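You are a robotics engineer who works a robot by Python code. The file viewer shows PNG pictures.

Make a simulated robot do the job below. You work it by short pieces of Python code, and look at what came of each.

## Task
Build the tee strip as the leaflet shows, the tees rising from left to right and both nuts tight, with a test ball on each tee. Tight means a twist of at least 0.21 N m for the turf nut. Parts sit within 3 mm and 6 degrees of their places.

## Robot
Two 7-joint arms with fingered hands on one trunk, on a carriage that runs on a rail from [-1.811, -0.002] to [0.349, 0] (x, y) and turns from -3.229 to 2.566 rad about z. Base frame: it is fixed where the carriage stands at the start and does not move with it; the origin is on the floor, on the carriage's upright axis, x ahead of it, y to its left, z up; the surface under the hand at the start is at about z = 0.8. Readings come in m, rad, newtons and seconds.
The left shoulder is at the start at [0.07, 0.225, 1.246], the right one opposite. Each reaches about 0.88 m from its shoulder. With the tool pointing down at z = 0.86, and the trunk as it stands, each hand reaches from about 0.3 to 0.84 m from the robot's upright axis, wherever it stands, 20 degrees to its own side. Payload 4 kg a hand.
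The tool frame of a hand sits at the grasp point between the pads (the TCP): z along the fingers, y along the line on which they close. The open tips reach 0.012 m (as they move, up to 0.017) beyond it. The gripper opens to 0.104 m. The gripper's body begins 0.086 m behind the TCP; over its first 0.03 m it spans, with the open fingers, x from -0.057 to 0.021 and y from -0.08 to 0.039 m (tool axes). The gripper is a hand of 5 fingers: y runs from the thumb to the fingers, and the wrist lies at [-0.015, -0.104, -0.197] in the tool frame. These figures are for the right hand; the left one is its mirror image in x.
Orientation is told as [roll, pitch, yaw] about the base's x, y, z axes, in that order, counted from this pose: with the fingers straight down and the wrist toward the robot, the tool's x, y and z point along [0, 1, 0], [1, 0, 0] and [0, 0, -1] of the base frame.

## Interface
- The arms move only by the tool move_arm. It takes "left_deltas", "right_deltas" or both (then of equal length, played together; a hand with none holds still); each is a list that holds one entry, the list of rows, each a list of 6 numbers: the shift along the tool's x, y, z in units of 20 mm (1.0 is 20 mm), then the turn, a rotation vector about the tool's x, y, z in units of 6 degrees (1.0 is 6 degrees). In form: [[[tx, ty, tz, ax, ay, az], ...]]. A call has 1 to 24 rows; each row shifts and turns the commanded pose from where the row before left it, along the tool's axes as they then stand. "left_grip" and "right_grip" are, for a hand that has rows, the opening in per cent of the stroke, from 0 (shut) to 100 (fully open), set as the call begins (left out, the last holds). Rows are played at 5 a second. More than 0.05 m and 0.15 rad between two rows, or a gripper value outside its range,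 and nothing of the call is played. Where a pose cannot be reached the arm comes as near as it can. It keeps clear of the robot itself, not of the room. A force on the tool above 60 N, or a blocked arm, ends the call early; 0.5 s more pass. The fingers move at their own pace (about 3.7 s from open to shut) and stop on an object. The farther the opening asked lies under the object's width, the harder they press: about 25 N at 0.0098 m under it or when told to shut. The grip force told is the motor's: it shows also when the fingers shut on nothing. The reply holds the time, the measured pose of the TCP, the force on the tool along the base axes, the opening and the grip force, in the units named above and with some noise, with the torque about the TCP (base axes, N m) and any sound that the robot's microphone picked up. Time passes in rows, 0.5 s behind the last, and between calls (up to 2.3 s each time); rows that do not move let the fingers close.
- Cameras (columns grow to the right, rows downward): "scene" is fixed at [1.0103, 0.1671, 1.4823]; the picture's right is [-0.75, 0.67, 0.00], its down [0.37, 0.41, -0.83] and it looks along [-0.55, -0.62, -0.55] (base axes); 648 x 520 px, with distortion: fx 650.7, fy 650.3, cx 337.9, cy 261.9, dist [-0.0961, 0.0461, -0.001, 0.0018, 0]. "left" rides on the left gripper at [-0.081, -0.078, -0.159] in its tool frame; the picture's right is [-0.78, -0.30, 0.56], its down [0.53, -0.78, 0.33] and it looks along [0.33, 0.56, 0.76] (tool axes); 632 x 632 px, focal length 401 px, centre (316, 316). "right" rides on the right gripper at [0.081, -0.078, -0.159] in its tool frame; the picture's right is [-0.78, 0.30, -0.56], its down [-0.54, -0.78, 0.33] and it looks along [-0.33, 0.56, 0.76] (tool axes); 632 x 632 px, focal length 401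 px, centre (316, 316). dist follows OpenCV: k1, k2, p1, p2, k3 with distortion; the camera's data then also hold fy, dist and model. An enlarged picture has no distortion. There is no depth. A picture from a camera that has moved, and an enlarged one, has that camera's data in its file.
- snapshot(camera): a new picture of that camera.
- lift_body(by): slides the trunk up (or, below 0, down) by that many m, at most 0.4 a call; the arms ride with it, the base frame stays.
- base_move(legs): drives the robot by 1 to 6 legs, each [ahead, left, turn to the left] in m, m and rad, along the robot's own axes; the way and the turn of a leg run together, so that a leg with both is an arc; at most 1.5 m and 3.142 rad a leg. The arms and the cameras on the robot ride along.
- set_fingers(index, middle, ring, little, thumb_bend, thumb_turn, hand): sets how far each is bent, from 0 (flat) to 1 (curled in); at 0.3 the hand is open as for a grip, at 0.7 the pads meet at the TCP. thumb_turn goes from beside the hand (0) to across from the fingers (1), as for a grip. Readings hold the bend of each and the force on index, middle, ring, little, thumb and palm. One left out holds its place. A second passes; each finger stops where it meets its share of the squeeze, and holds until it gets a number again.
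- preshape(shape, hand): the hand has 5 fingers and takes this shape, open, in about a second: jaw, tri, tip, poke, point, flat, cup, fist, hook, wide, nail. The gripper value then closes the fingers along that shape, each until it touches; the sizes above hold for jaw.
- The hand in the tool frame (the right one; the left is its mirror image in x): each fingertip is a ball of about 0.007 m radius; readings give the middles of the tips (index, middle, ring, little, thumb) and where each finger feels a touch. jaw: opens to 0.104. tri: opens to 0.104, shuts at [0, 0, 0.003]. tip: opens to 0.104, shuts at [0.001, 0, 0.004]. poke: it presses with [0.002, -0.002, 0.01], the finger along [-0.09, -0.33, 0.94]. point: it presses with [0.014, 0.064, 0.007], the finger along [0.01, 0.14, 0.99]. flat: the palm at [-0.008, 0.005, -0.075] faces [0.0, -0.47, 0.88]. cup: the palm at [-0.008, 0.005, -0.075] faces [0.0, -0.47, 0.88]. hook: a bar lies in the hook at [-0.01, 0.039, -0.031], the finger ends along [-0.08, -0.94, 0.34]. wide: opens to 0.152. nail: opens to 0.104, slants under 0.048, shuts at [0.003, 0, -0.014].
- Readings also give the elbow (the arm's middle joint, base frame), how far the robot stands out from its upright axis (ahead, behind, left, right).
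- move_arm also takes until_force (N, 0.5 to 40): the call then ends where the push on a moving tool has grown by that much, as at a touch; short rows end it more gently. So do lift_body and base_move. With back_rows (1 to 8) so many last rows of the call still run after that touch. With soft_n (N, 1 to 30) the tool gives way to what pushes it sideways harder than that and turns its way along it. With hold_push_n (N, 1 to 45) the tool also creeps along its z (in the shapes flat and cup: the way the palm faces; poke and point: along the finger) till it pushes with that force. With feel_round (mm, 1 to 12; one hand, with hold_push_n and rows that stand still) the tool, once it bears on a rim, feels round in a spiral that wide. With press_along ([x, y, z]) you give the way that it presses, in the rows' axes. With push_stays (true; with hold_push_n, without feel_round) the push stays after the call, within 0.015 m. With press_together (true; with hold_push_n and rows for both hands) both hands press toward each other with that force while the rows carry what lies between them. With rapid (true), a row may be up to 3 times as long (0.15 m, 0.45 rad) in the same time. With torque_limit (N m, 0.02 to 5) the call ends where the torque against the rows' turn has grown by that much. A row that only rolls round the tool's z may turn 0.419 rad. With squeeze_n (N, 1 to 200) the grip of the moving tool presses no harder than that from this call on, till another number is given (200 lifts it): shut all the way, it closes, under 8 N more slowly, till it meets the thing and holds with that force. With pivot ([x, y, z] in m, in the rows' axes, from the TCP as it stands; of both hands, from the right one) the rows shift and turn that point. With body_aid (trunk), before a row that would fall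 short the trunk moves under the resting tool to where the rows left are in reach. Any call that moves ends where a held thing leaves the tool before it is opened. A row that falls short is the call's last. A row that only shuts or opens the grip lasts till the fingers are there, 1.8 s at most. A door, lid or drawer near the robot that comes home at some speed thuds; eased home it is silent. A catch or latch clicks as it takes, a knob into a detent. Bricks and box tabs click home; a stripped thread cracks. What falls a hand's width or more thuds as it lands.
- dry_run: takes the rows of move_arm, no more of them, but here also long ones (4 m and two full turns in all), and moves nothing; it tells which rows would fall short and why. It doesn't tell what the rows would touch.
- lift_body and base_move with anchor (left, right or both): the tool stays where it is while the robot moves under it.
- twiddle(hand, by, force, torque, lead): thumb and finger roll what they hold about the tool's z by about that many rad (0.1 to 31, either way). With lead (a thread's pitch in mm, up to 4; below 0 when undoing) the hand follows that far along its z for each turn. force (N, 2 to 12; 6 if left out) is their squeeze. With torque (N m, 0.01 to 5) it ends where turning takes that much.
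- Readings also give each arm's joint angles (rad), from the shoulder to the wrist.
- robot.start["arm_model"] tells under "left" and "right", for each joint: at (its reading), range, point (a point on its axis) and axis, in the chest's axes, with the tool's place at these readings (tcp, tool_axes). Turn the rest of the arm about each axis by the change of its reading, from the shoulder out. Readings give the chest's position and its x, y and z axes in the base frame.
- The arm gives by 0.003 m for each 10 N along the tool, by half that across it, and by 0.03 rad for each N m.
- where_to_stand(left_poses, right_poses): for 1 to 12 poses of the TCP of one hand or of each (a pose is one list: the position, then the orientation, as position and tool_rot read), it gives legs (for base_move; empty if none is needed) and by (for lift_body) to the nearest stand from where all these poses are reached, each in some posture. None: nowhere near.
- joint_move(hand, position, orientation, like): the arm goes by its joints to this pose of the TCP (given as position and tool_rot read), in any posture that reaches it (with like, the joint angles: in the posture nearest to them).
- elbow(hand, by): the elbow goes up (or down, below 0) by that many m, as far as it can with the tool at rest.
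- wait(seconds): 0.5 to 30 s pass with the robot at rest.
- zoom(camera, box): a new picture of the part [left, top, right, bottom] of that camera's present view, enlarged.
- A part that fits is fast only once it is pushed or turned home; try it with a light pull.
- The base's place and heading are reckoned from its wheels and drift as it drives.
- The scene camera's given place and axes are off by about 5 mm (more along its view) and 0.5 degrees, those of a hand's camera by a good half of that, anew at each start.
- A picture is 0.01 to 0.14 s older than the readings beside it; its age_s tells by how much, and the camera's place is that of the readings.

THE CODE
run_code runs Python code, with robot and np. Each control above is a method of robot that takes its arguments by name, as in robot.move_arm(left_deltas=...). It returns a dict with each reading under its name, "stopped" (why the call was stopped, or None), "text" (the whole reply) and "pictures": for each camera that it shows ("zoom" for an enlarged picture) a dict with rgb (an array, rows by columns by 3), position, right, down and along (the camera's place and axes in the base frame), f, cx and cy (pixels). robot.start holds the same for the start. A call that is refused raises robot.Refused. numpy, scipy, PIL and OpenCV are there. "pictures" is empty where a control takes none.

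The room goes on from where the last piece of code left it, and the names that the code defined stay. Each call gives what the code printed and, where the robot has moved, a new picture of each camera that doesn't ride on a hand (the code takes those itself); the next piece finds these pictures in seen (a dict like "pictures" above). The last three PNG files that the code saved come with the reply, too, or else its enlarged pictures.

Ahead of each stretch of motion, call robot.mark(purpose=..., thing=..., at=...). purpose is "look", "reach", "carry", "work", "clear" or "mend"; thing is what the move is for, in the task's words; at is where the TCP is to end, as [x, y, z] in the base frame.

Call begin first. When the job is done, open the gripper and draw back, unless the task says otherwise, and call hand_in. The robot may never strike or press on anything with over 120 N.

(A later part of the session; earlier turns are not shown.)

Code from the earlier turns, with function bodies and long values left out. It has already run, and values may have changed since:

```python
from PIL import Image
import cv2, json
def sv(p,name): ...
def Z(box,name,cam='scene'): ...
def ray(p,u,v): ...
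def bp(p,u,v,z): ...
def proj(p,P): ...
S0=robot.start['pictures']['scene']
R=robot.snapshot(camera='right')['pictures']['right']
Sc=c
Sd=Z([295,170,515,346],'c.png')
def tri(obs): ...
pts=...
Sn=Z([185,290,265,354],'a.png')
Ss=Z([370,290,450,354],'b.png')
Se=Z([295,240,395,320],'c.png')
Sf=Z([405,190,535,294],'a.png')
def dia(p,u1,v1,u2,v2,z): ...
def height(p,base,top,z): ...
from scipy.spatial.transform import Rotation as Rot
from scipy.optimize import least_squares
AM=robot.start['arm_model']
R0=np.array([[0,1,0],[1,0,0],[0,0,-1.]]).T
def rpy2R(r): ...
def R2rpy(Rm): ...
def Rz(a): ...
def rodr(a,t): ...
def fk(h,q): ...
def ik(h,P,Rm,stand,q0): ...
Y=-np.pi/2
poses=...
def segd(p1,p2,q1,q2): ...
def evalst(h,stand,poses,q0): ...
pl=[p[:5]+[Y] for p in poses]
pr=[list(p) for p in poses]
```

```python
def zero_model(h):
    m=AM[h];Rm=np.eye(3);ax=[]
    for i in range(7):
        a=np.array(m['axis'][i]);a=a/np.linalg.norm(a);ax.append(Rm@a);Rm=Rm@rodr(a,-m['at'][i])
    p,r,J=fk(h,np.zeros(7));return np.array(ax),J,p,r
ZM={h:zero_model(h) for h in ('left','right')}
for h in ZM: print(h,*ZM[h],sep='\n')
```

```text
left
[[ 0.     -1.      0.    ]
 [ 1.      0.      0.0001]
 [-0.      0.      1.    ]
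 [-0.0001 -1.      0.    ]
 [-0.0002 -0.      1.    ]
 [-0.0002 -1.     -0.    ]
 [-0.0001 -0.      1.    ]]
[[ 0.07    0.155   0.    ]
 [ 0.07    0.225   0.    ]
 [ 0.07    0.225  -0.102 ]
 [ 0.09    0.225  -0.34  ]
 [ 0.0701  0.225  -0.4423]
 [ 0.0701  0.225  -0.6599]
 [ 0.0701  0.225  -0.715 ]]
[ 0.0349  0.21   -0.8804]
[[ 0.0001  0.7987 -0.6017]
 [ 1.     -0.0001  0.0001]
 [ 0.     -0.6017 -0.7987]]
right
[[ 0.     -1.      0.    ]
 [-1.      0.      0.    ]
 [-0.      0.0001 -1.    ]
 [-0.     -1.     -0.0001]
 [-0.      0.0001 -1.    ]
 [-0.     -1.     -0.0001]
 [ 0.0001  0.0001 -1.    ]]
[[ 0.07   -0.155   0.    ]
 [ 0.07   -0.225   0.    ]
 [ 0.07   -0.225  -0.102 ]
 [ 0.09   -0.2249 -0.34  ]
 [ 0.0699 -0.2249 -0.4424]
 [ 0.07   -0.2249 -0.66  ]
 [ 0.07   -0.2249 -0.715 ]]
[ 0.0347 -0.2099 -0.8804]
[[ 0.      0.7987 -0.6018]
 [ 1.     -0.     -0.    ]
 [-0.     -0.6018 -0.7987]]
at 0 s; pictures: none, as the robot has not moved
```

```python
from scipy.optimize import brentq
def aik(h,P,Rm,stand,sw):
    """sw: swivel, 0 = elbow down, +90deg = elbow out to own side. returns list (natural wrist j6<0, flipped j6>0)"""
    s=1 if h=='left' else -1
    ax,J0,p0,r0=ZM[h]; x,hd,z=stand; Rb=Rz(hd); Pc=Rb.T@(np.array(P)-[x,0,z]); Rt=Rb.T@Rm@r0.T
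    S=J0[1];W=Pc+Rt@(J0[5]-p0); d=np.linalg.norm(W-S)
    def w(q4): return J0[3]-S+rodr([0,-1,0],q4)@(J0[5]-J0[3])
    if d>0.660 or d<0.2: return None
    q4=brentq(lambda q:np.linalg.norm(w(q))-d,0.125,2.9)
    w0=w(q4)/d; e0=J0[3]-S; n0=e0-w0*(e0@w0); n0/=np.linalg.norm(n0)
    u=(W-S)/d; dn=np.array([-0.3,0,-1.]);dn=dn-u*(dn@u);dn/=np.linalg.norm(dn); o=np.cross(u,dn)*s
    out=[]
    for a in np.atleast_1d(sw):
        n=dn*np.cos(a)+o*np.sin(a)
        R3=np.c_[u,n,np.cross(u,n)]@np.c_[w0,n0,np.cross(w0,n0)].T
        e=Rot.from_matrix(R3).as_euler('YXZ'); c=[]
        rg=np.array(AM[h]['range'])
        for ee in (e,np.array([e[0]+np.pi,np.pi-e[1],e[2]+np.pi])):
            q=np.array([-ee[0],s*ee[1],s*ee[2]]);q=(q+np.pi)%(2*np.pi)-np.pi
            c.append((np.min(np.minimum(q-rg[:3,0],rg[:3,1]-q)),q))
        q3=max(c,key=lambda t:t[0])[1]
        e=Rot.from_matrix((R3@rodr([0,-1,0],q4)).T@Rt).as_euler('ZYZ');res=[]
        for ee in (e,np.array([e[0]+np.pi,-e[1],e[2]+np.pi])):
            q=np.array([s*ee[0],-ee[1],s*ee[2]]);q=(q+np.pi)%(2*np.pi)-np.pi
            Q=np.r_[q3,q4,q];res.append((Q,np.min(np.minimum(Q-rg[:,0],rg[:,1]-Q))))
        out.append((res,Rb@(S+R3@e0)+[x,0,z]))
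    return out
sw=np.radians(np.arange(0,141,10))
o=aik('left',robot.start['left_position'],rpy2R([0,0,0]),(0,0,1.245),sw)
for a,(res,el) in zip(sw,o): print(round(np.degrees(a)),res[1][0].round(2),el.round(2))
def table(h,stand,poses,br):
    print(h,np.round(stand,2),'branch',br)
    for ps in poses:
        o=aik(h,ps[:3],rpy2R(ps[3:]),stand,sw)
        print(np.round(ps[:3],2),'%.1f'%ps[5], None if o is None else ' '.join('%5.2f'%r[br][1] for r,e in o))
for st in [(0.15,Y,1.37),(0.15,-1.25,1.34),(0.25,-1.0,1.30)]:
    table('left',st,pl,1); table('left',st,pl,0)
table('right',(0.349,-1.2,1.38),poses,0)
```

```text
0.27  0.36  0.36  0.27  0.18  0.09  0.01 -0.08 -0.11 -0.02  0.09  0.24  0.53  0.28  0.06
[ 0.25 -0.56  0.83] -1.6 -0.05 -0.10 -0.16 -0.22 -0.27 -0.23 -0.17 -0.11 -0.06 -0.01  0.04  0.08  0.11  0.14  0.03
[ 0.22 -0.46  0.83] -1.6  0.07  0.03 -0.01 -0.06 -0.12 -0.17 -0.23 -0.27 -0.21 -0.15 -0.10 -0.05  0.00  0.04 -0.00
[ 0.24 -0.37  0.83] -1.6  0.11  0.10  0.08  0.05  0.02 -0.02 -0.07 -0.12 -0.17 -0.23 -0.27 -0.21 -0.16 -0.11 -0.08
[ 0.24 -0.37  0.93] -1.6  0.08  0.05  0.01 -0.04 -0.09 -0.15 -0.21 -0.27 -0.22 -0.16 -0.10 -0.05 -0.00  0.04 -0.02
[ 0.09 -0.37  0.86] -1.6  0.28  0.29  0.21  0.13  0.03 -0.06 -0.16 -0.27 -0.19 -0.08  0.01  0.11  0.20  0.14  0.04
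[ 0.15 -0.37  0.95] -1.6  0.28  0.21  0.13  0.05 -0.05 -0.15 -0.25 -0.20 -0.10 -0.01  0.08  0.17  0.24  0.21  0.12
[ 0.39 -0.37  0.86] -1.6 -0.19 -0.20 -0.23 -0.25 -0.27 -0.26 -0.24 -0.22 -0.20 -0.18 -0.17 -0.16 -0.15 -0.15 -0.16
left [ 0.15 -1.57  1.37] branch 0
[ 0.78 -0.42  0.86] -1.6  0.84  0.91  0.99  1.07  1.03  1.00  0.97  0.97  1.00  0.86  0.57  0.16 -0.19  0.31  0.01
[ 0.7  -0.48  0.84] -1.6  0.77  0.84  0.93  1.02  1.11  1.15  1.15  1.15  1.15  1.15  1.15  0.98  0.08  0.26 -0.01
[ 0.64 -0.56  0.82] -1.6  0.72  0.80  0.88  0.97  1.01  1.01  1.01  1.01  1.01  1.01  1.01  0.80  0.53 -0.13  0.06
[ 0.25 -0.56  0.83] -1.6  0.30  0.40  0.50  0.60  0.68  0.75  0.81  0.85  0.86  0.86  0.70  0.52  0.35  0.18  0.03
[ 0.22 -0.46  0.83] -1.6  0.32  0.44  0.55  0.64  0.73  0.80  0.82  0.82  0.83  0.78  0.60  0.43  0.27  0.13 -0.00
[ 0.24 -0.37  0.83] -1.6  0.43  0.55  0.59  0.59  0.59  0.59  0.59  0.59  0.59  0.59  0.49  0.33  0.18  0.04 -0.08
[ 0.24 -0.37  0.93] -1.6  0.31  0.31  0.31  0.31  0.31  0.31  0.31  0.31  0.31  0.31  0.31  0.31  0.21  0.08 -0.02
[ 0.09 -0.37  0.86] -1.6  0.28  0.37  0.45  0.51  0.53  0.50  0.48  0.47  0.47  0.49  0.48  0.36  0.24  0.14  0.04
[ 0.15 -0.37  0.95] -1.6  0.32  0.42  0.42  0.37  0.32  0.30  0.28  0.29  0.31  0.34  0.39  0.42  0.32  0.21  0.12
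[ 0.39 -0.37  0.86] -1.6  0.39  0.43  0.43  0.43  0.43  0.43  0.43  0.43  0.43  0.43  0.43  0.43  0.19 -0.01 -0.16
left [ 0.15 -1.25  1.34] branch 1
[ 0.78 -0.42  0.86] -1.6  0.37  0.49  0.60  0.58  0.53  0.48  0.45  0.43  0.43  0.46  0.54  0.67  0.41  0.17 -0.04
[ 0.7  -0.48  0.84] -1.6  0.25  0.35  0.46  0.38  0.30  0.23  0.17  0.12  0.07  0.04  0.04  0.09  0.28  0.20  0.00
[ 0.64 -0.56  0.82] -1.6  0.16  0.27  0.37  0.29  0.22  0.15  0.09  0.03 -0.02 -0.05 -0.06 -0.03  0.07  0.26  0.07
[ 0.25 -0.56  0.83] -1.6 -0.02 -0.10 -0.17 -0.25 -0.23 -0.15 -0.07  0.00  0.08  0.14  0.21  0.27  0.33  0.24  0.10
[ 0.22 -0.46  0.83] -1.6  0.06  0.00 -0.06 -0.13 -0.20 -0.27 -0.22 -0.15 -0.09 -0.02  0.04  0.09  0.15  0.19  0.08
[ 0.24 -0.37  0.83] -1.6  0.06  0.03 -0.01 -0.05 -0.10 -0.15 -0.21 -0.27 -0.24 -0.18 -0.13 -0.08 -0.03  0.01  0.01
[ 0.24 -0.37  0.93] -1.6  0.06  0.00 -0.06 -0.13 -0.20 -0.28 -0.21 -0.14 -0.07 -0.00  0.06  0.11  0.15  0.19  0.14
[ 0.09 -0.37  0.86] -1.6  0.15  0.22  0.16  0.07 -0.03 -0.13 -0.23 -0.22 -0.12 -0.02  0.08  0.17  0.09  0.01 -0.08
[ 0.15 -0.37  0.95] -1.6  0.17  0.16  0.07 -0.03 -0.13 -0.24 -0.21 -0.11 -0.01  0.09  0.18  0.26  0.29  0.21  0.12
[ 0.39 -0.37  0.86] -1.6 -0.25 -0.23 -0.21 -0.19 -0.17 -0.16 -0.15 -0.14 -0.14 -0.14 -0.14 -0.16 -0.17 -0.19 -0.21
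left [ 0.15 -1.25  1.34] branch 0
[ 0.78 -0.42  0.86] -1.6  0.77  0.85  0.94  1.00  1.00  1.00  1.00  1.00  1.00  1.00  0.81  0.52  0.12 -0.19 -0.04
[ 0.7  -0.48  0.84] -1.6  0.64  0.73  0.81  0.89  0.97  1.01  1.01  1.01  1.01  1.01  0.89  0.64  0.41 -0.05  0.00
[ 0.64 -0.56  0.82] -1.6  0.55  0.62  0.68  0.75  0.79  0.79  0.79  0.79  0.79  0.79  0.79  0.65  0.45  0.26 -0.24
[ 0.25 -0.56  0.83] -1.6  0.10  0.18  0.26  0.33  0.38  0.43  0.47  0.49  0.49  0.49  0.46  0.43  0.38  0.24  0.10
[ 0.22 -0.46  0.83] -1.6  0.18  0.27  0.36  0.43  0.50  0.54  0.57  0.59  0.59  0.57  0.53  0.46  0.33  0.20  0.08
[ 0.24 -0.37  0.83] -1.6  0.34  0.45  0.54  0.62  0.68  0.68  0.68  0.68  0.68  0.65  0.50  0.36  0.24  0.12  0.01
[ 0.24 -0.37  0.93] -1.6  0.29  0.40  0.43  0.43  0.43  0.43  0.43  0.43  0.43  0.43  0.43  0.43  0.34  0.23  0.14
[ 0.09 -0.37  0.86] -1.6  0.15  0.22  0.28  0.32  0.35  0.37  0.37  0.36  0.33  0.29  0.23  0.17  0.09  0.01 -0.08
[ 0.15 -0.37  0.95] -1.6  0.17  0.26  0.33  0.37  0.34  0.32  0.33  0.34  0.38  0.42  0.42  0.36  0.29  0.21  0.12
[ 0.39 -0.37  0.86] -1.6  0.38  0.51  0.51  0.51  0.51  0.51  0.51  0.51  0.51  0.51  0.51  0.41  0.23  0.07 -0.06
left [ 0.25 -1.    1.3 ] branch 1
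[ 0.78 -0.42  0.86] -1.6  0.16  0.27  0.36  0.27  0.18  0.10  0.02 -0.05 -0.12 -0.09 -0.03  0.02  0.04 -0.01 -0.02
[ 0.7  -0.48  0.84] -1.6  0.03  0.13  0.21  0.11  0.01 -0.08 -0.10 -0.01  0.08  0.17  0.27  0.37  0.40  0.22  0.06
[ 0.64 -0.56  0.82] -1.6 -0.07  0.03  0.13  0.04 -0.04 -0.13 -0.07  0.01  0.09  0.16  0.22  0.28  0.33  0.27  0.11
[ 0.25 -0.56  0.83] -1.6 -0.25 -0.20 -0.16 -0.17 -0.28 -0.17 -0.05 -0.05 -0.05 -0.06 -0.08 -0.11 -0.14 -0.18 -0.23
[ 0.22 -0.46  0.83] -1.6 -0.10 -0.04  0.01 -0.08 -0.18 -0.28 -0.18 -0.08  0.02  0.07  0.03 -0.02 -0.07 -0.13 -0.20
[ 0.24 -0.37  0.83] -1.6  0.14  0.14  0.06 -0.02 -0.11 -0.20 -0.27 -0.18 -0.10 -0.01  0.07  0.12  0.05 -0.03 -0.12
[ 0.24 -0.37  0.93] -1.6  0.05  0.11  0.03 -0.08 -0.19 -0.26 -0.15 -0.04  0.06  0.15  0.20  0.15  0.09  0.02 -0.06
[ 0.09 -0.37  0.86] -1.6 -0.13 -0.10 -0.08 -0.07 -0.07 -0.18 -0.25 -0.13 -0.15 -0.19 -0.24 -0.30 -0.36 -0.43 -0.50
[ 0.15 -0.37  0.95] -1.6 -0.11 -0.06 -0.03 -0.01 -0.14 -0.27 -0.16 -0.03 -0.01 -0.04 -0.08 -0.12 -0.17 -0.22 -0.28
[ 0.39 -0.37  0.86] -1.6 -0.12 -0.12 -0.18 -0.24 -0.26 -0.20 -0.14 -0.09 -0.04  0.01  0.05  0.08  0.11  0.12  0.13
left [ 0.25 -1.    1.3 ] branch 0
[ 0.78 -0.42  0.86] -1.6  0.48  0.58  0.68  0.78  0.87  0.96  1.03  1.08  1.12  1.02  0.79  0.56  0.35  0.16 -0.07
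[ 0.7  -0.48  0.84] -1.6  0.35  0.45  0.54  0.62  0.70  0.77  0.83  0.87  0.90  0.91  0.78  0.59  0.40  0.22  0.06
[ 0.64 -0.56  0.82] -1.6  0.23  0.30  0.37  0.43  0.49  0.53  0.57  0.60  0.62  0.62  0.61  0.59  0.43  0.27  0.11
[ 0.25 -0.56  0.83] -1.6 -0.25 -0.20 -0.16 -0.12 -0.09 -0.07 -0.05 -0.05 -0.05 -0.06 -0.08 -0.11 -0.14 -0.18 -0.23
[ 0.22 -0.46  0.83] -1.6 -0.10 -0.04  0.01  0.05  0.08  0.10  0.11  0.11  0.09  0.07  0.03 -0.02 -0.07 -0.13 -0.20
[ 0.24 -0.37  0.83] -1.6  0.14  0.20  0.25  0.29  0.32  0.33  0.33  0.31  0.28  0.24  0.19  0.12  0.05 -0.03 -0.12
[ 0.24 -0.37  0.93] -1.6  0.05  0.11  0.17  0.22  0.25  0.27  0.28  0.28  0.26  0.24  0.20  0.15  0.09  0.02 -0.06
[ 0.09 -0.37  0.86] -1.6 -0.13 -0.10 -0.08 -0.07 -0.07 -0.08 -0.09 -0.12 -0.15 -0.19 -0.24 -0.30 -0.36 -0.43 -0.50
[ 0.15 -0.37  0.95] -1.6 -0.11 -0.06 -0.03 -0.01  0.01  0.02  0.02  0.01 -0.01 -0.04 -0.08 -0.12 -0.17 -0.22 -0.28
[ 0.39 -0.37  0.86] -1.6  0.25  0.35  0.45  0.53  0.60  0.60  0.60  0.60  0.60  0.60  0.59  0.46  0.34  0.23  0.13
right [ 0.35 -1.2   1.38] branch 0
[ 0.78 -0.42  0.86] -0.6 -0.20 -0.17 -0.15 -0.13 -0.11 -0.09 -0.08 -0.08 -0.08 -0.08 -0.09 -0.10 -0.12 -0.15 -0.17
[ 0.7  -0.48  0.84] -1.1 -0.08 -0.03  0.01  0.04  0.08  0.10  0.12  0.13  0.13  0.12  0.10  0.08  0.05  0.02 -0.02
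[ 0.64 -0.56  0.82] -1.0  0.05  0.11  0.15  0.19  0.23  0.26  0.28  0.30  0.30  0.30  0.28  0.26  0.23  0.20  0.05
[ 0.25 -0.56  0.83] -1.6  0.43  0.55  0.68  0.80  0.87  0.87  0.87  0.87  0.87  0.87  0.82  0.55  0.32  0.12 -0.06
[ 0.22 -0.46  0.83] -1.6  0.39  0.53  0.60  0.60  0.60  0.60  0.60  0.60  0.60  0.60  0.60  0.54  0.27  0.06 -0.11
[ 0.24 -0.37  0.83] -1.6  0.42  0.46  0.46  0.46  0.46  0.46  0.46  0.46  0.46  0.46  0.46  0.38  0.17 -0.00 -0.14
[ 0.24 -0.37  0.93] -1.6  0.14  0.14  0.14  0.14  0.14  0.14  0.14  0.14  0.14  0.14  0.14  0.14  0.07 -0.09 -0.21
[ 0.09 -0.37  0.86] -1.2  0.19  0.30  0.42  0.39  0.33  0.28  0.24  0.20  0.18  0.18  0.20  0.30  0.44  0.44 -0.06
[ 0.15 -0.37  0.95] -1.3  0.09  0.09  0.09  0.09  0.09  0.09  0.09  0.09  0.09  0.09  0.09  0.09 -0.08 -0.27 -0.23
[ 0.39 -0.37  0.86] -1.0  0.44  0.49  0.49  0.49  0.49  0.49  0.49  0.49  0.49  0.49  0.49  0.33  0.17  0.03 -0.09
at 0 s; pictures: none, as the robot has not moved
```

```python
from scipy.ndimage import map_coordinates, gaussian_filter
def projN(p,P):
    q=np.atleast_2d(P)-p['position']; z=q@p['along']
    return np.c_[p['f']*(q@p['right'])/z+p['cx'],p['f']*(q@p['down'])/z+p['cy']]
def zoomat(cam,ref,P,w):
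    u,v=proj(ref,P); H,W=ref['rgb'].shape[:2]; h=w*H/W
    l=float(np.clip(u-w/2,0,W-w)); t=float(np.clip(v-h/2,0,H-h))
    return robot.zoom(camera=cam,box=[l,t,l+w,t+h])['pictures']['zoom']
def fitc(p,C,r,w=(1.5,0.7,0.4),arc=None,sphere=False,fixr=False,pol=0,nrm=None):
    """fit a horizontal circle (or sphere outline) at fixed height; arc: (a0,a1) deg, 0=toward camera"""
    C=np.array(C,float); im=gaussian_filter(np.sqrt(p['rgb'].astype(float)+4),(1,1,0)); H,W=im.shape[:2]
    v=p['position']-C
    if sphere:
        n=v/np.linalg.norm(v); e2=np.cross([0,0,1.],n); e2/=np.linalg.norm(e2); e1=np.cross(e2,n)
    else:
        n=np.array([0,0,1.]) if nrm is None else nrm; e1=v-n*(v@n); e1/=np.linalg.norm(e1); e2=np.cross(n,e1)
    arcs=[(0,358)] if arc is None else (arc if isinstance(arc,list) else [arc])
    a=np.radians(np.concatenate([np.arange(x,y,2.) for x,y in arcs])); D=np.cos(a)[:,None]*e1+np.sin(a)[:,None]*e2
    for ww in w:
        s=np.linspace(-ww,ww,61)/1000
        P=C+D[:,None,:]*(r+s)[None,:,None]; uv=projN(p,P.reshape(-1,3))
        I=np.stack([map_coordinates(im[...,c],[uv[:,1],uv[:,0]],order=3,mode='nearest').reshape(len(a),-1) for c in range(3)],-1)
        G=np.gradient(I,axis=1); g=np.linalg.norm(G,axis=2) if pol==0 else pol*G.sum(2)
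        k=g.argmax(1); E=P[np.arange(len(a)),k]; euv=projN(p,E)
        ok=(k>0)&(k<60)&(euv[:,0]>2)&(euv[:,0]<W-3)&(euv[:,1]>2)&(euv[:,1]<H-3); E=E[ok]
        def f(x): return (np.linalg.norm(E-(C+x[0]*e1+x[1]*e2),axis=1)-(r if fixr else r+x[2]))*1000
        so=least_squares(f,np.zeros(3),loss='cauchy',f_scale=ww*0.2,x_scale=1e-3)
        C=C+so.x[0]*e1+so.x[1]*e2; r=r if fixr else r+so.x[2]
    return dict(C=C,r=r,uv=projN(p,C)[0],res=np.median(abs(so.fun)),n=len(E),E=projN(p,E),circ=projN(p,C+D*r),p=p)
def tiles(fs,name,sz=260,nc=4):
    T=[]
    for k,f in fs.items():
        c=f['circ']; m=f['uv']; hw=max(np.abs(c-m).max()*1.5,20); s=sz/(2*hw)
        M=np.array([[s,0,-(m[0]-hw)*s],[0,s,-(m[1]-hw)*s]]); t=cv2.warpAffine(f['p']['rgb'],M,(sz,sz),flags=cv2.INTER_CUBIC)
        t=(255*(t/255.)**0.75).astype(np.uint8)
        for q in c[::3]: cv2.circle(t,tuple(np.round(M@np.r_[q,1]).astype(int).tolist()),1,(255,0,255),-1)
        cv2.putText(t,k,(3,14),0,0.5,(0,255,255),1); T.append(t)
    while len(T)%nc: T.append(np.zeros_like(T[0]))
    Image.fromarray(np.vstack([np.hstack(T[i:i+nc]) for i in range(0,len(T),nc)])).save(name)
SF={}
zz=dict(redtop=.854,whitetop=.878,yeltop=.890,bluetop=.866,redfl=.807,whitefl=.807,yelfl=.807,bluefl=.807,ball1=.835,ball2=.835,ball3=.835,ball4=.835,rec1=.821,rec2=.821,rec3=.821)
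init={k:bp(*pts[k][0],z) for k,z in zz.items()}
init.update(nut1=bp(Sn,190.5,357,.822),nut2=bp(Sn,460.5,168.5,.822),rec4=bp(Sf,458.5,386,.821),studLtop=bp(Ss,302.5,116,.86),studRtop=bp(Sf,564,243,.86))
def spec(k):
    if k.startswith('stud'): return dict(r=.003,w=(0.6,0.4))
    if k.endswith('top'): return dict(r=.0068,w=(1.2,0.6,0.4))
    if k.endswith('fl'): return dict(r=.021,arc=[(80,145),(215,280)])
    if k.startswith('ball'): return dict(r=.02135,sphere=True)
    if k.startswith('rec'): return dict(r=.022)
    if k.startswith('nut'): return dict(r=.0043,w=(1.0,0.5))
    if k[1]=='h': return dict(r=.0048,w=(1.2,0.6)) if k[2] in '05' else dict(r=.0098)
for k,C in init.items():
    p=zoomat('scene',S0,C,80); SF[k]=fitc(p,C,**spec(k)); f=SF[k]; print(k,f['C'],round(f['r']*2000,2),round(f['res'],2),f['n'])
tiles(SF,'t.png',220,5)
```

```text
redtop [ 0.5424 -0.335   0.854 ] 13.87 0.01 179
whitetop [ 0.4926 -0.4056  0.878 ] 13.86 0.03 179
yeltop [ 0.6537 -0.362   0.89  ] 13.94 0.01 179
bluetop [ 0.7804 -0.4201  0.866 ] 13.88 0.01 179
redfl [ 0.5421 -0.3355  0.807 ] 41.99 0.03 66
whitefl [ 0.4934 -0.405   0.807 ] 42.1 0.03 64
yelfl [ 0.6547 -0.3606  0.807 ] 42.07 0.03 66
bluefl [ 0.7803 -0.4205  0.807 ] 42.03 0.03 66
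ball1 [ 0.6996 -0.4833  0.835 ] 42.79 0.03 179
ball2 [ 0.6375 -0.483   0.8352] 42.8 0.02 178
ball3 [ 0.5752 -0.4832  0.8351] 42.77 0.03 179
ball4 [ 0.5129 -0.4832  0.835 ] 42.88 0.03 179
rec1 [ 0.3323 -0.367   0.821 ] 43.57 0.07 179
rec2 [ 0.2701 -0.367   0.821 ] 43.59 0.08 177
rec3 [ 0.208  -0.3669  0.821 ] 43.59 0.08 179
nut1 [ 0.6401 -0.5552  0.822 ] 8.56 0.02 179
nut2 [ 0.566  -0.5697  0.822 ] 8.55 0.02 179
rec4 [ 0.1458 -0.3668  0.821 ] 43.65 0.09 170
studLtop [ 0.387  -0.3673  0.86  ] 6.02 0.03 175
studRtop [ 0.09   -0.3671  0.86  ] 6.04 0.03 171
at 0 s; pictures: t.png
```

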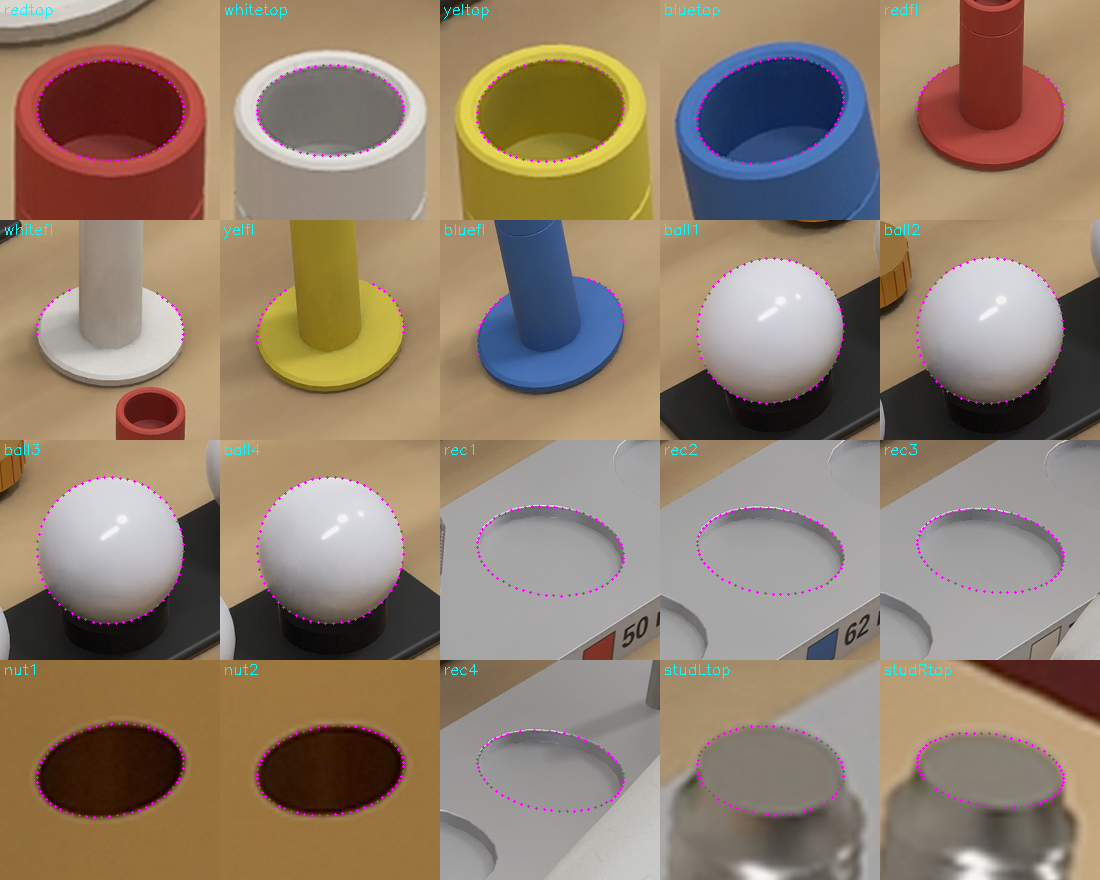

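```python
offs=np.array([148,93,31,-31,-93,-148])/1000
for pre,a,b in (('b',bp(Se,180,220.5,.826),bp(Sf,126,136,.826)),('g',bp(Se,509.5,289,.834),bp(Sf,388.5,186,.834))):
    for i,o in enumerate(offs): init['%sh%d'%(pre,i)]=(a+b)/2+(a-b)*o/0.296
new={}
for k,C in init.items():
    if k[1]=='h' and k[0] in 'bg':
        p=zoomat('scene',S0,C,80); SF[k]=new[k]=fitc(p,C,**spec(k)); f=SF[k]; print(k,f['C'],round(f['r']*2000,2),round(f['res'],2),f['n'])
RF={}
for k in pts:
    if k in init:
        C=bp(*pts[k][1],init[k][2]); p=zoomat('right',R,C,100); RF[k]=f=fitc(p,C,**spec(k)); print(k,f['C'],round(f['r']*2000,2),round(f['res'],2),f['n'])
for k,(u,v) in dict(bh0=(320,387),bh1=(306,432)).items():
    C=bp(R,u,v,.826); p=zoomat('right',R,C,100); RF[k]=f=fitc(p,C,**spec(k)); print(k,f['C'],round(f['r']*2000,2),round(f['res'],2),f['n'])
tiles(new,'t.png',200,6);tiles(RF,'t2.png',200,6)
```

```text
bh0 [ 0.4005 -0.557   0.826 ] 9.36 0.04 177
bh1 [ 0.3455 -0.5587  0.826 ] 20.15 0.04 169
bh2 [ 0.2835 -0.5606  0.826 ] 20.22 0.06 165
bh3 [ 0.2213 -0.5625  0.826 ] 20.21 0.06 165
bh4 [ 0.1591 -0.5645  0.826 ] 20.09 0.05 179
bh5 [ 0.1041 -0.5661  0.826 ] 9.27 0.04 166
gh0 [ 0.3636 -0.4665  0.834 ] 9.38 0.02 179
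gh1 [ 0.3086 -0.4655  0.834 ] 20.12 0.03 169
gh2 [ 0.2464 -0.4644  0.834 ] 20.1 0.04 174
gh3 [ 0.1845 -0.4633  0.834 ] 20.11 0.04 158
gh4 [ 0.1224 -0.4621  0.834 ] 20.11 0.03 160
gh5 [ 0.0674 -0.461   0.834 ] 9.35 0.03 167
redtop [ 0.5421 -0.3382  0.854 ] 13.66 0.01 179
redfl [ 0.5431 -0.3384  0.807 ] 41.54 0.03 66
whitetop [ 0.4951 -0.4069  0.878 ] 13.75 0.03 179
whitefl [ 0.4952 -0.4072  0.807 ] 41.71 0.03 61
yeltop [ 0.6561 -0.3627  0.89  ] 13.68 0.03 179
yelfl [ 0.6548 -0.363   0.807 ] 41.63 0.04 66
bluetop [ 0.7786 -0.4215  0.866 ] 13.54 0.07 179
bluefl [ 0.7801 -0.4219  0.807 ] 41.57 0.04 66
ball1 [ 0.6992 -0.4845  0.8348] 42.47 0.03 166
ball2 [ 0.6377 -0.4846  0.8347] 42.52 0.03 175
ball3 [ 0.5758 -0.4846  0.8349] 42.51 0.04 179
ball4 [ 0.5142 -0.4847  0.8348] 42.49 0.03 179
nut1 [ 0.6402 -0.5558  0.822 ] 8.34 0.02 179
studLtop [ 0.3883 -0.3707  0.86  ] 5.96 0.02 167
rec1 [ 0.3341 -0.3709  0.821 ] 43.12 0.06 179
rec2 [ 0.2728 -0.371   0.821 ] 43.11 0.06 179
rec3 [ 0.2115 -0.3712  0.821 ] 43.1 0.06 178
gh0 [ 0.3632 -0.4699  0.834 ] 9.26 0.02 179
gh1 [ 0.3091 -0.469   0.834 ] 19.84 0.03 179
gh2 [ 0.248 -0.468  0.834] 19.84 0.03 179
gh3 [ 0.1871 -0.467   0.834 ] 19.83 0.03 179
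bh0 [ 0.4002 -0.559   0.826 ] 9.24 0.02 179
bh1 [ 0.346  -0.5607  0.826 ] 19.9 0.04 179
at 0 s; pictures: t.png, t2.png
```

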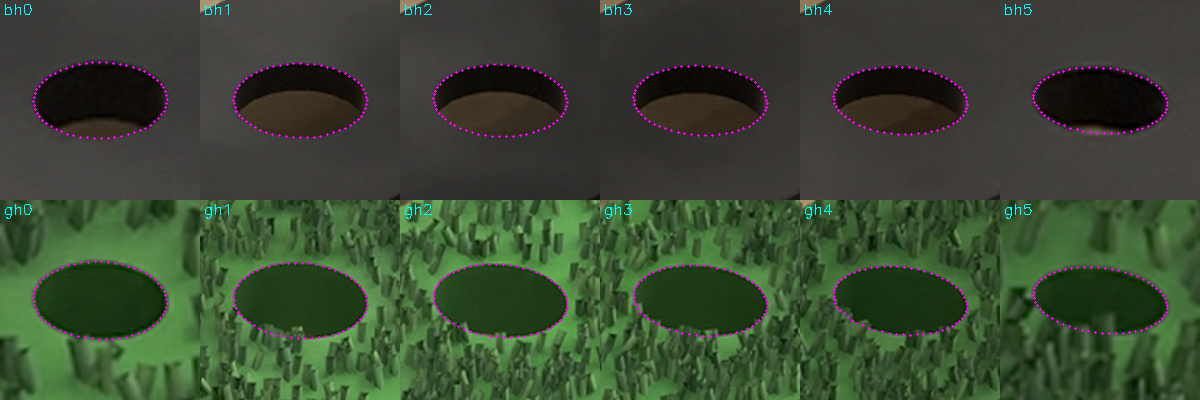

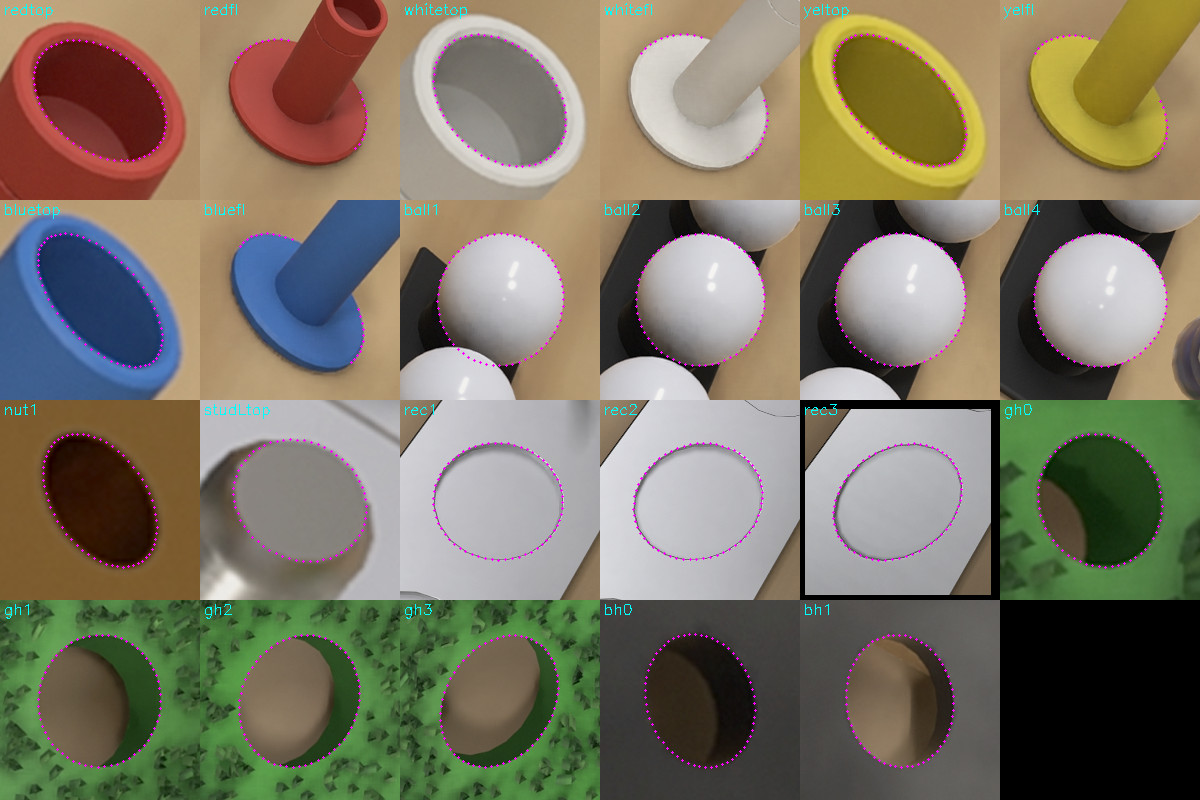

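```python
last=robot.start
def rep(r,full=False):
    global last; last=r
    ks=['time','stopped','left_position','left_tool_rot','left_ft_force','left_ft_torque','left_width','left_grip_force','left_finger forces','left_joint angles']
    if full: print(r['text'])
    else: print(' | '.join('%s %s'%(k.replace('left_',''),r.get(k)) for k in ks))
    return r
robot.mark(purpose='reach',thing='yellow tee',at=[0.655,-0.362,0.877])
rep(robot.lift_body(by=0.12))
r=rep(robot.base_move(legs=[[0.14,0,0],[0,0,-1.5]]),True)
L1=robot.snapshot(camera='left')['pictures']['left']; sv(L1,'L.png')
```

```text
time 2.1 | stopped None | position [0.6228, -0.0431, 1.203] | tool_rot [0.0, 0.002, -0.001] | ft_force [0.0, 0.8, 0.6] | ft_torque [0.02, -0.01, 0.02] | width 0.1034 | grip_force 0.0 | finger forces [0.0, 0.0, 0.0, 0.0, 0.0, 0.0] | joint angles [1.731, 0.192, -1.684, 1.47, -2.037, 1.335, -1.78]
time: 7.1
left_position: [0.1435, -0.6264, 1.2039]
left_tool_rot: [-0.001, -0.001, -1.491]
left_ft_force: [0.5, -0.5, 0.1]
left_ft_torque: [0.02, -0.01, 0.0]
left_width: 0.1038
left_grip_force: 0.0
left_shape: jaw
left_bend: [0.3, 0.3, 0.3, 0.3, 0.3, 0.97]
left_finger forces: [0.0, 0.1, 0.0, 0.1, 0.1, 0.0]
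left_fingertips: [[-0.0062, 0.0573, 0.003], [0.0116, 0.0585, 0.004], [0.0283, 0.0595, 0.0001], [0.0433, 0.0566, -0.0189], [0.0, -0.059, 0.0017]]
left_joint angles: [1.731, 0.192, -1.684, 1.47, -2.037, 1.335, -1.78]
left_elbow: [0.4379, -0.3798, 1.4209]
right_position: [-0.2775, -0.3163, 1.166]
right_tool_rot: [0.001, 0.0, -1.491]
right_ft_force: [-0.5, -0.3, -0.7]
right_ft_torque: [0.03, 0.01, -0.02]
right_width: 0.1035
right_grip_force: 0.1
right_shape: jaw
right_bend: [0.3, 0.3, 0.3, 0.3, 0.3, 0.97]
right_finger forces: [0.0, 0.1, 0.0, 0.0, 0.0, 0.0]
right_fingertips: [[0.0062, 0.0583, 0.0038], [-0.0111, 0.059, 0.0041], [-0.0273, 0.0583, 0.0003], [-0.0436, 0.0572, -0.0194], [0.0001, -0.0585, 0.0023]]
right_joint angles: [0.38, 2.51, -1.131, 2.482, 0.288, -0.021, 1.634]
right_elbow: [-0.3035, -0.0172, 1.6154]
trunk travel left (down, up): [-0.862, 0.078]
robot x, y, heading: [0.1352, -0.0042, -1.491]
stands out: [0.7, 0.297, 0.442, 2.17]
chest position: [0.1373, -0.0004, 1.3666]
chest axes: [[0.08, -0.9968, -0.0001], [0.9968, 0.08, -0.0003], [0.0003, -0.0001, 1.0]]
at 7 s; pictures: scene, L.png
```

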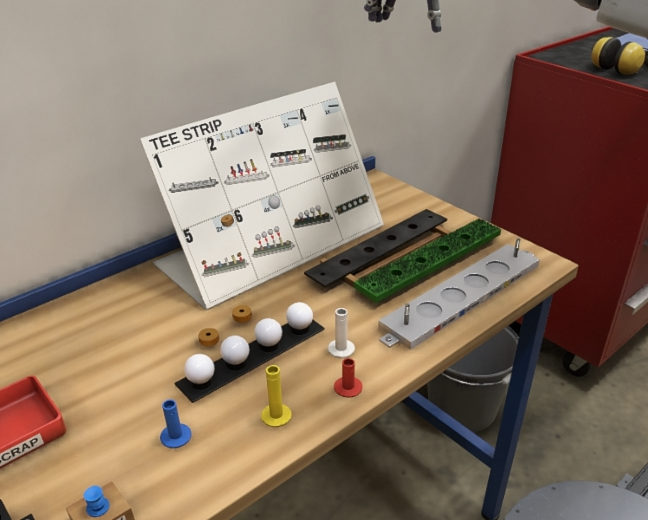

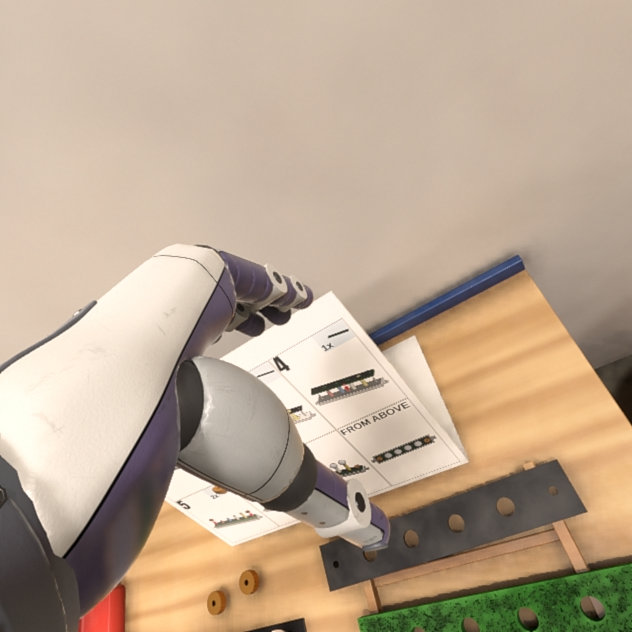

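```python
VIEWS=[]   # (cam, frame, {name:fit})
VIEWS.append(('scene',0,SF)); VIEWS.append(('right',0,RF))
F={}
for k,(u,v) in dict(bh0=(336,564),bh2=(411,538),bh3=(457,523),bh4=(506,506),bh5=(553,490),nut1=(216,603),nut2=(247,582),gh4=(593,607),gh3=(528,618)).items():
    C=bp(L1,u,v,init[k][2]); p=zoomat('left',L1,C,100); sp=spec(k); sp['w']=(2.5,1.2,0.6); F[k]=f=fitc(p,C,**sp); print(k,f['C'],(f['C']-SF[k]['C'])*1000,round(f['r']*2000,2),round(f['res'],2),f['n'])
tiles(F,'t.png',160,5)
F1=F
stand=(0.137,-1.491,1.3666)
q0=np.array(last['left_joint angles'])
P1=[0.645,-0.362,0.96]; yaw1=-1.15
o=aik('left',P1,rpy2R([0,0,yaw1]),stand,sw)
for a,(res,el) in zip(sw,o): print(round(np.degrees(a)),res[0][0].round(2),round(res[0][1],2),el.round(2))
q1=o[8][0][0][0]
Rb=Rz(stand[1]);cb=np.array([stand[0],0,stand[2]])
for s in np.linspace(0,1,11):
    p,r,J=fk('left',q0+(q1-q0)*s); print(round(s,1),(Rb@p+cb).round(3),'wrist',(Rb@J[5]+cb).round(2),'cam',(Rb@(p+r@[-0.081,-0.078,-0.159])+cb).round(2))
Z([385,235,545,363],'a.png');
```

```text
bh0 [ 0.3971 -0.5588  0.826 ] [-3.357  -1.8234  0.    ] 9.26 0.03 179
bh2 [ 0.2813 -0.5626  0.826 ] [-2.159  -2.0631  0.    ] 19.97 0.03 166
bh3 [ 0.2192 -0.5646  0.826 ] [-2.1592 -2.0577  0.    ] 18.79 0.14 176
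bh4 [ 0.1582 -0.5665  0.826 ] [-0.8921 -2.0787  0.    ] 19.22 0.1 177
bh5 [ 0.1041 -0.5683  0.826 ] [ 0.0041 -2.2305  0.    ] 9.03 0.07 179
nut1 [ 0.6322 -0.5548  0.822 ] [-7.9252  0.4172  0.    ] 8.16 0.14 147
nut2 [ 0.5645 -0.5687  0.822 ] [-1.4377  0.9866  0.    ] 8.38 0.02 179
gh4 [ 0.1216 -0.4659  0.834 ] [-0.7286 -3.82    0.    ] 19.93 0.04 178
gh3 [ 0.183  -0.4669  0.834 ] [-1.4979 -3.5309  0.    ] 19.93 0.03 171
0 [-0.1   0.16  0.68  2.02  0.35 -1.4  -0.22] 0.5 [ 0.43 -0.03  1.03]
10 [-0.18  0.27  0.6   2.02  0.41 -1.34 -0.07] 0.5 [ 0.47 -0.    1.04]
20 [-0.27  0.4   0.52  2.02  0.46 -1.28  0.07] 0.5 [0.5  0.02 1.06]
30 [-0.34  0.52  0.46  2.02  0.5  -1.21  0.21] 0.5 [0.54 0.04 1.09]
40 [-0.41  0.65  0.4   2.02  0.53 -1.13  0.35] 0.5 [0.57 0.05 1.12]
50 [-0.48  0.79  0.34  2.02  0.55 -1.06  0.5 ] 0.5 [0.6  0.06 1.15]
60 [-0.55  0.92  0.3   2.02  0.56 -0.98  0.65] 0.5 [0.63 0.06 1.19]
70 [-0.62  1.06  0.26  2.02  0.55 -0.9   0.81] 0.5 [0.66 0.05 1.22]
80 [-0.7   1.2   0.23  2.02  0.53 -0.82  0.98] 0.45 [0.68 0.04 1.26]
90 [-0.81  1.34  0.24  2.02  0.48 -0.74  1.17] 0.34 [0.69 0.01 1.3 ]
100 [-1.1   1.48  0.42  2.02  0.41 -0.68  1.38] 0.05 [ 0.7  -0.01  1.34]
110 [-0.17  1.64 -0.61  2.02  0.31 -0.63  1.61] 0.5 [ 0.71 -0.04  1.37]
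120 [-0.63  1.77 -0.25  2.02  0.18 -0.59  1.87] 0.5 [ 0.7  -0.08  1.41]
130 [-0.76  1.91 -0.23  2.02  0.04 -0.57  2.15] 0.39 [ 0.7  -0.11  1.43]
140 [-0.85  2.05 -0.25  2.02 -0.11 -0.58  2.43] 0.31 [ 0.68 -0.15  1.45]
0.0 [ 0.144 -0.625  1.203] wrist [ 0.15 -0.52  1.4 ] cam [ 0.06 -0.55  1.36]
0.1 [ 0.074 -0.566  1.167] wrist [ 0.19 -0.52  1.36] cam [ 0.09 -0.57  1.36]
0.2 [ 0.047 -0.542  1.191] wrist [ 0.24 -0.52  1.31] cam [ 0.17 -0.6   1.33]
0.3 [ 0.08  -0.564  1.223] wrist [ 0.3  -0.51  1.25] cam [ 0.27 -0.62  1.25]
0.4 [ 0.166 -0.604  1.224] wrist [ 0.36 -0.49  1.2 ] cam [ 0.35 -0.59  1.16]
0.5 [ 0.283 -0.629  1.186] wrist [ 0.42 -0.46  1.16] cam [ 0.41 -0.52  1.08]
0.6 [ 0.405 -0.619  1.122] wrist [ 0.48 -0.41  1.13] cam [ 0.45 -0.45  1.04]
0.7 [ 0.51  -0.574  1.057] wrist [ 0.53 -0.36  1.12] cam [ 0.47 -0.38  1.03]
0.8 [ 0.587 -0.506  1.006] wrist [ 0.57 -0.32  1.12] cam [ 0.49 -0.34  1.06]
0.9 [ 0.631 -0.432  0.974] wrist [ 0.6  -0.28  1.14] cam [ 0.52 -0.32  1.09]
1.0 [ 0.645 -0.362  0.96 ] wrist [ 0.62 -0.26  1.16] cam [ 0.54 -0.32  1.12]
at 7 s; pictures: t.png, a.png
```

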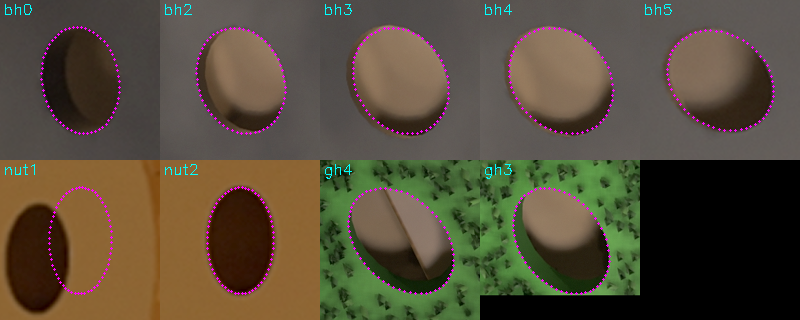

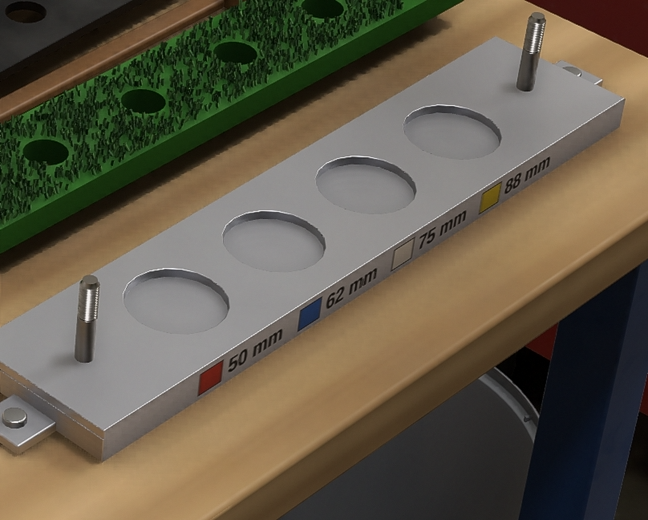

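```python
F1['nut1']=fitc(F1['nut1']['p'],F1['nut1']['C']+[0.0065,0.001,0],r=.0043,w=(2,1,.5)); print(F1['nut1']['C'],F1['nut1']['res'])
for k in ('bh3','bh4'): F1.pop(k)
VIEWS.append(('left',1,F1))
q1=aik('left',P1,rpy2R([0,0,yaw1]),stand,np.radians(75))[0][0][0][0]
robot.mark(purpose='reach',thing='yellow tee',at=[0.655,-0.362,0.877])
try:
    rep(robot.joint_move(hand='left',position=P1,orientation=[0,0,yaw1],like=q1.tolist()))
    rep(robot.preshape(shape='tri',hand='left'),True)
except robot.Refused as e: print('refused',e)
L2=robot.snapshot(camera='left')['pictures']['left']; sv(L2,'L.png')
```

```text
[ 0.638  -0.5543  0.822 ] 0.01684398541667697
time 12.2 | stopped None | position [0.646, -0.3611, 0.9593] | tool_rot [0.003, -0.003, -1.151] | ft_force [-0.9, -0.1, 0.7] | ft_torque [0.0, 0.01, -0.02] | width 0.1038 | grip_force 0.0 | finger forces [0.0, 0.1, 0.1, 0.0, 0.0, 0.0] | joint angles [-0.639, 1.087, 0.251, 2.012, 0.548, -0.876, 0.84]
time: 13.1
left_position: [0.6458, -0.3611, 0.9594]
left_tool_rot: [0.005, -0.003, -1.152]
left_ft_force: [0.3, -1.3, -0.4]
left_ft_torque: [0.01, 0.04, -0.02]
left_width: 0.1019
left_grip_force: 0.1
left_shape: tri
left_bend: [0.31, 0.3, 0.91, 0.92, 0.3, 0.97]
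left_finger forces: [0.0, 0.0, 0.0, 0.0, 0.0, 0.0]
left_fingertips: [[-0.008, 0.0578, 0.0029], [0.009, 0.0587, 0.0038], [0.0258, -0.0068, -0.0487], [0.0372, -0.0089, -0.0559], [0.0, -0.059, 0.0017]]
left_joint angles: [-0.639, 1.087, 0.251, 2.014, 0.546, -0.876, 0.838]
left_elbow: [0.6622, 0.0489, 1.2345]
right_position: [-0.278, -0.3161, 1.1659]
right_tool_rot: [0.001, 0.0, -1.491]
right_ft_force: [-0.1, 0.2, -0.1]
right_ft_torque: [-0.01, -0.02, 0.01]
right_width: 0.1035
right_grip_force: 0.0
right_shape: jaw
right_bend: [0.3, 0.3, 0.3, 0.3, 0.3, 0.97]
right_finger forces: [0.0, 0.0, 0.0, 0.0, 0.1, 0.1]
right_fingertips: [[0.0062, 0.0583, 0.0038], [-0.0111, 0.059, 0.0041], [-0.0273, 0.0583, 0.0003], [-0.0436, 0.0572, -0.0194], [0.0001, -0.0585, 0.0023]]
right_joint angles: [0.38, 2.51, -1.131, 2.482, 0.288, -0.021, 1.634]
right_elbow: [-0.3035, -0.0172, 1.6154]
trunk travel left (down, up): [-0.862, 0.078]
robot x, y, heading: [0.1352, -0.0042, -1.491]
stands out: [0.473, 0.297, 0.603, 2.17]
chest position: [0.1369, -0.0003, 1.3666]
chest axes: [[0.0797, -0.9968, 0.0], [0.9968, 0.0797, 0.0], [0.0, 0.0, 1.0]]
at 13 s; pictures: scene, L.png
```

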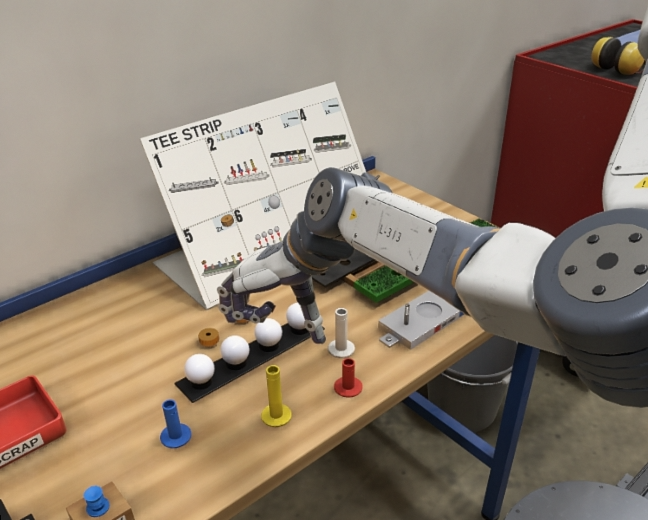

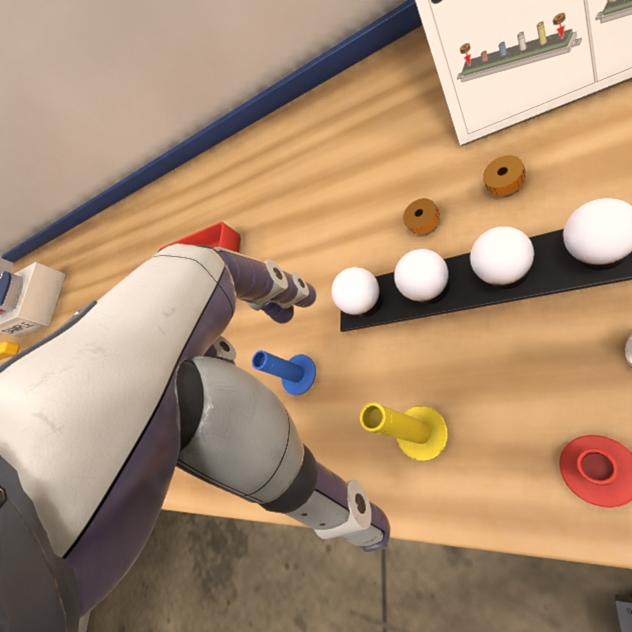

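```python
def meanpose(ps):
    pos=np.mean([p['position'] for p in ps],0)
    M=np.mean([np.c_[p['right'],p['down'],p['along']] for p in ps],0);U,_,Vt=np.linalg.svd(M)
    return pos,U@Vt
F={}
for k,(u,v) in dict(yeltop=(372,417),yelfl=(421,433),bluetop=(259,360),bluefl=(298,374),redtop=(596,466),redfl=(601,470),nut1=(419,213),nut2=(503,171),ball1=(356,291),ball2=(421,275),ball3=(502,256)).items():
    C=bp(L2,u,v,init[k][2]); p=zoomat('left',L2,C,110); sp=spec(k); sp['w']=(1.5,0.8,0.4)
    if k=='redfl': sp['arc']=None
    F[k]=f=fitc(p,C,**sp); print(k,f['C'],(f['C']-SF[k]['C'])*1000,round(f['r']*2000,2),round(f['res'],2),f['n'],p['position'],p['along'])
tiles(F,'t.png',180,6);F2=F
```

```text
yeltop [ 0.6538 -0.3592  0.89  ] [0.0663 2.7364 0.    ] 13.82 0.05 179 [ 0.5395 -0.3228  1.1187] [ 0.5331 -0.3739 -0.759 ]
yelfl [ 0.6539 -0.3591  0.807 ] [-0.8753  1.4574  0.    ] 41.26 0.02 66 [ 0.5395 -0.3228  1.1187] [ 0.5331 -0.3739 -0.759 ]
bluetop [ 0.7759 -0.4169  0.866 ] [-4.4724  3.22    0.    ] 13.51 0.01 179 [ 0.5395 -0.3228  1.1187] [ 0.5331 -0.3739 -0.759 ]
bluefl [ 0.7773 -0.4174  0.807 ] [-3.0296  3.1266  0.    ] 41.18 0.03 66 [ 0.5395 -0.3228  1.1187] [ 0.5331 -0.3739 -0.759 ]
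redtop [ 0.5433 -0.3348  0.854 ] [0.9106 0.1547 0.    ] 13.55 0.01 179 [ 0.5395 -0.3228  1.1187] [ 0.5331 -0.3739 -0.759 ]
redfl [ 0.5434 -0.3349  0.807 ] [1.2232 0.6478 0.    ] 41.19 0.03 138 [ 0.5395 -0.3228  1.1187] [ 0.5331 -0.3739 -0.759 ]
nut1 [ 0.6396 -0.5496  0.822 ] [-0.4904  5.6015  0.    ] 8.34 0.01 179 [ 0.5395 -0.3228  1.1187] [ 0.5331 -0.3739 -0.759 ]
nut2 [ 0.5674 -0.5638  0.822 ] [1.4369 5.8875 0.    ] 8.34 0.01 179 [ 0.5395 -0.3228  1.1187] [ 0.5331 -0.3739 -0.759 ]
ball1 [ 0.6973 -0.4788  0.8355] [-2.3292  4.5306  0.4592] 41.88 0.03 179 [ 0.5395 -0.3228  1.1187] [ 0.5331 -0.3739 -0.759 ]
ball2 [ 0.6367 -0.4792  0.835 ] [-0.7415  3.8342 -0.1971] 41.96 0.02 179 [ 0.5395 -0.3228  1.1187] [ 0.5331 -0.3739 -0.759 ]
ball3 [ 0.576  -0.4793  0.8352] [0.7992 3.8875 0.0335] 41.93 0.01 179 [ 0.5395 -0.3228  1.1187] [ 0.5331 -0.3739 -0.759 ]
at 13 s; pictures: t.png
```

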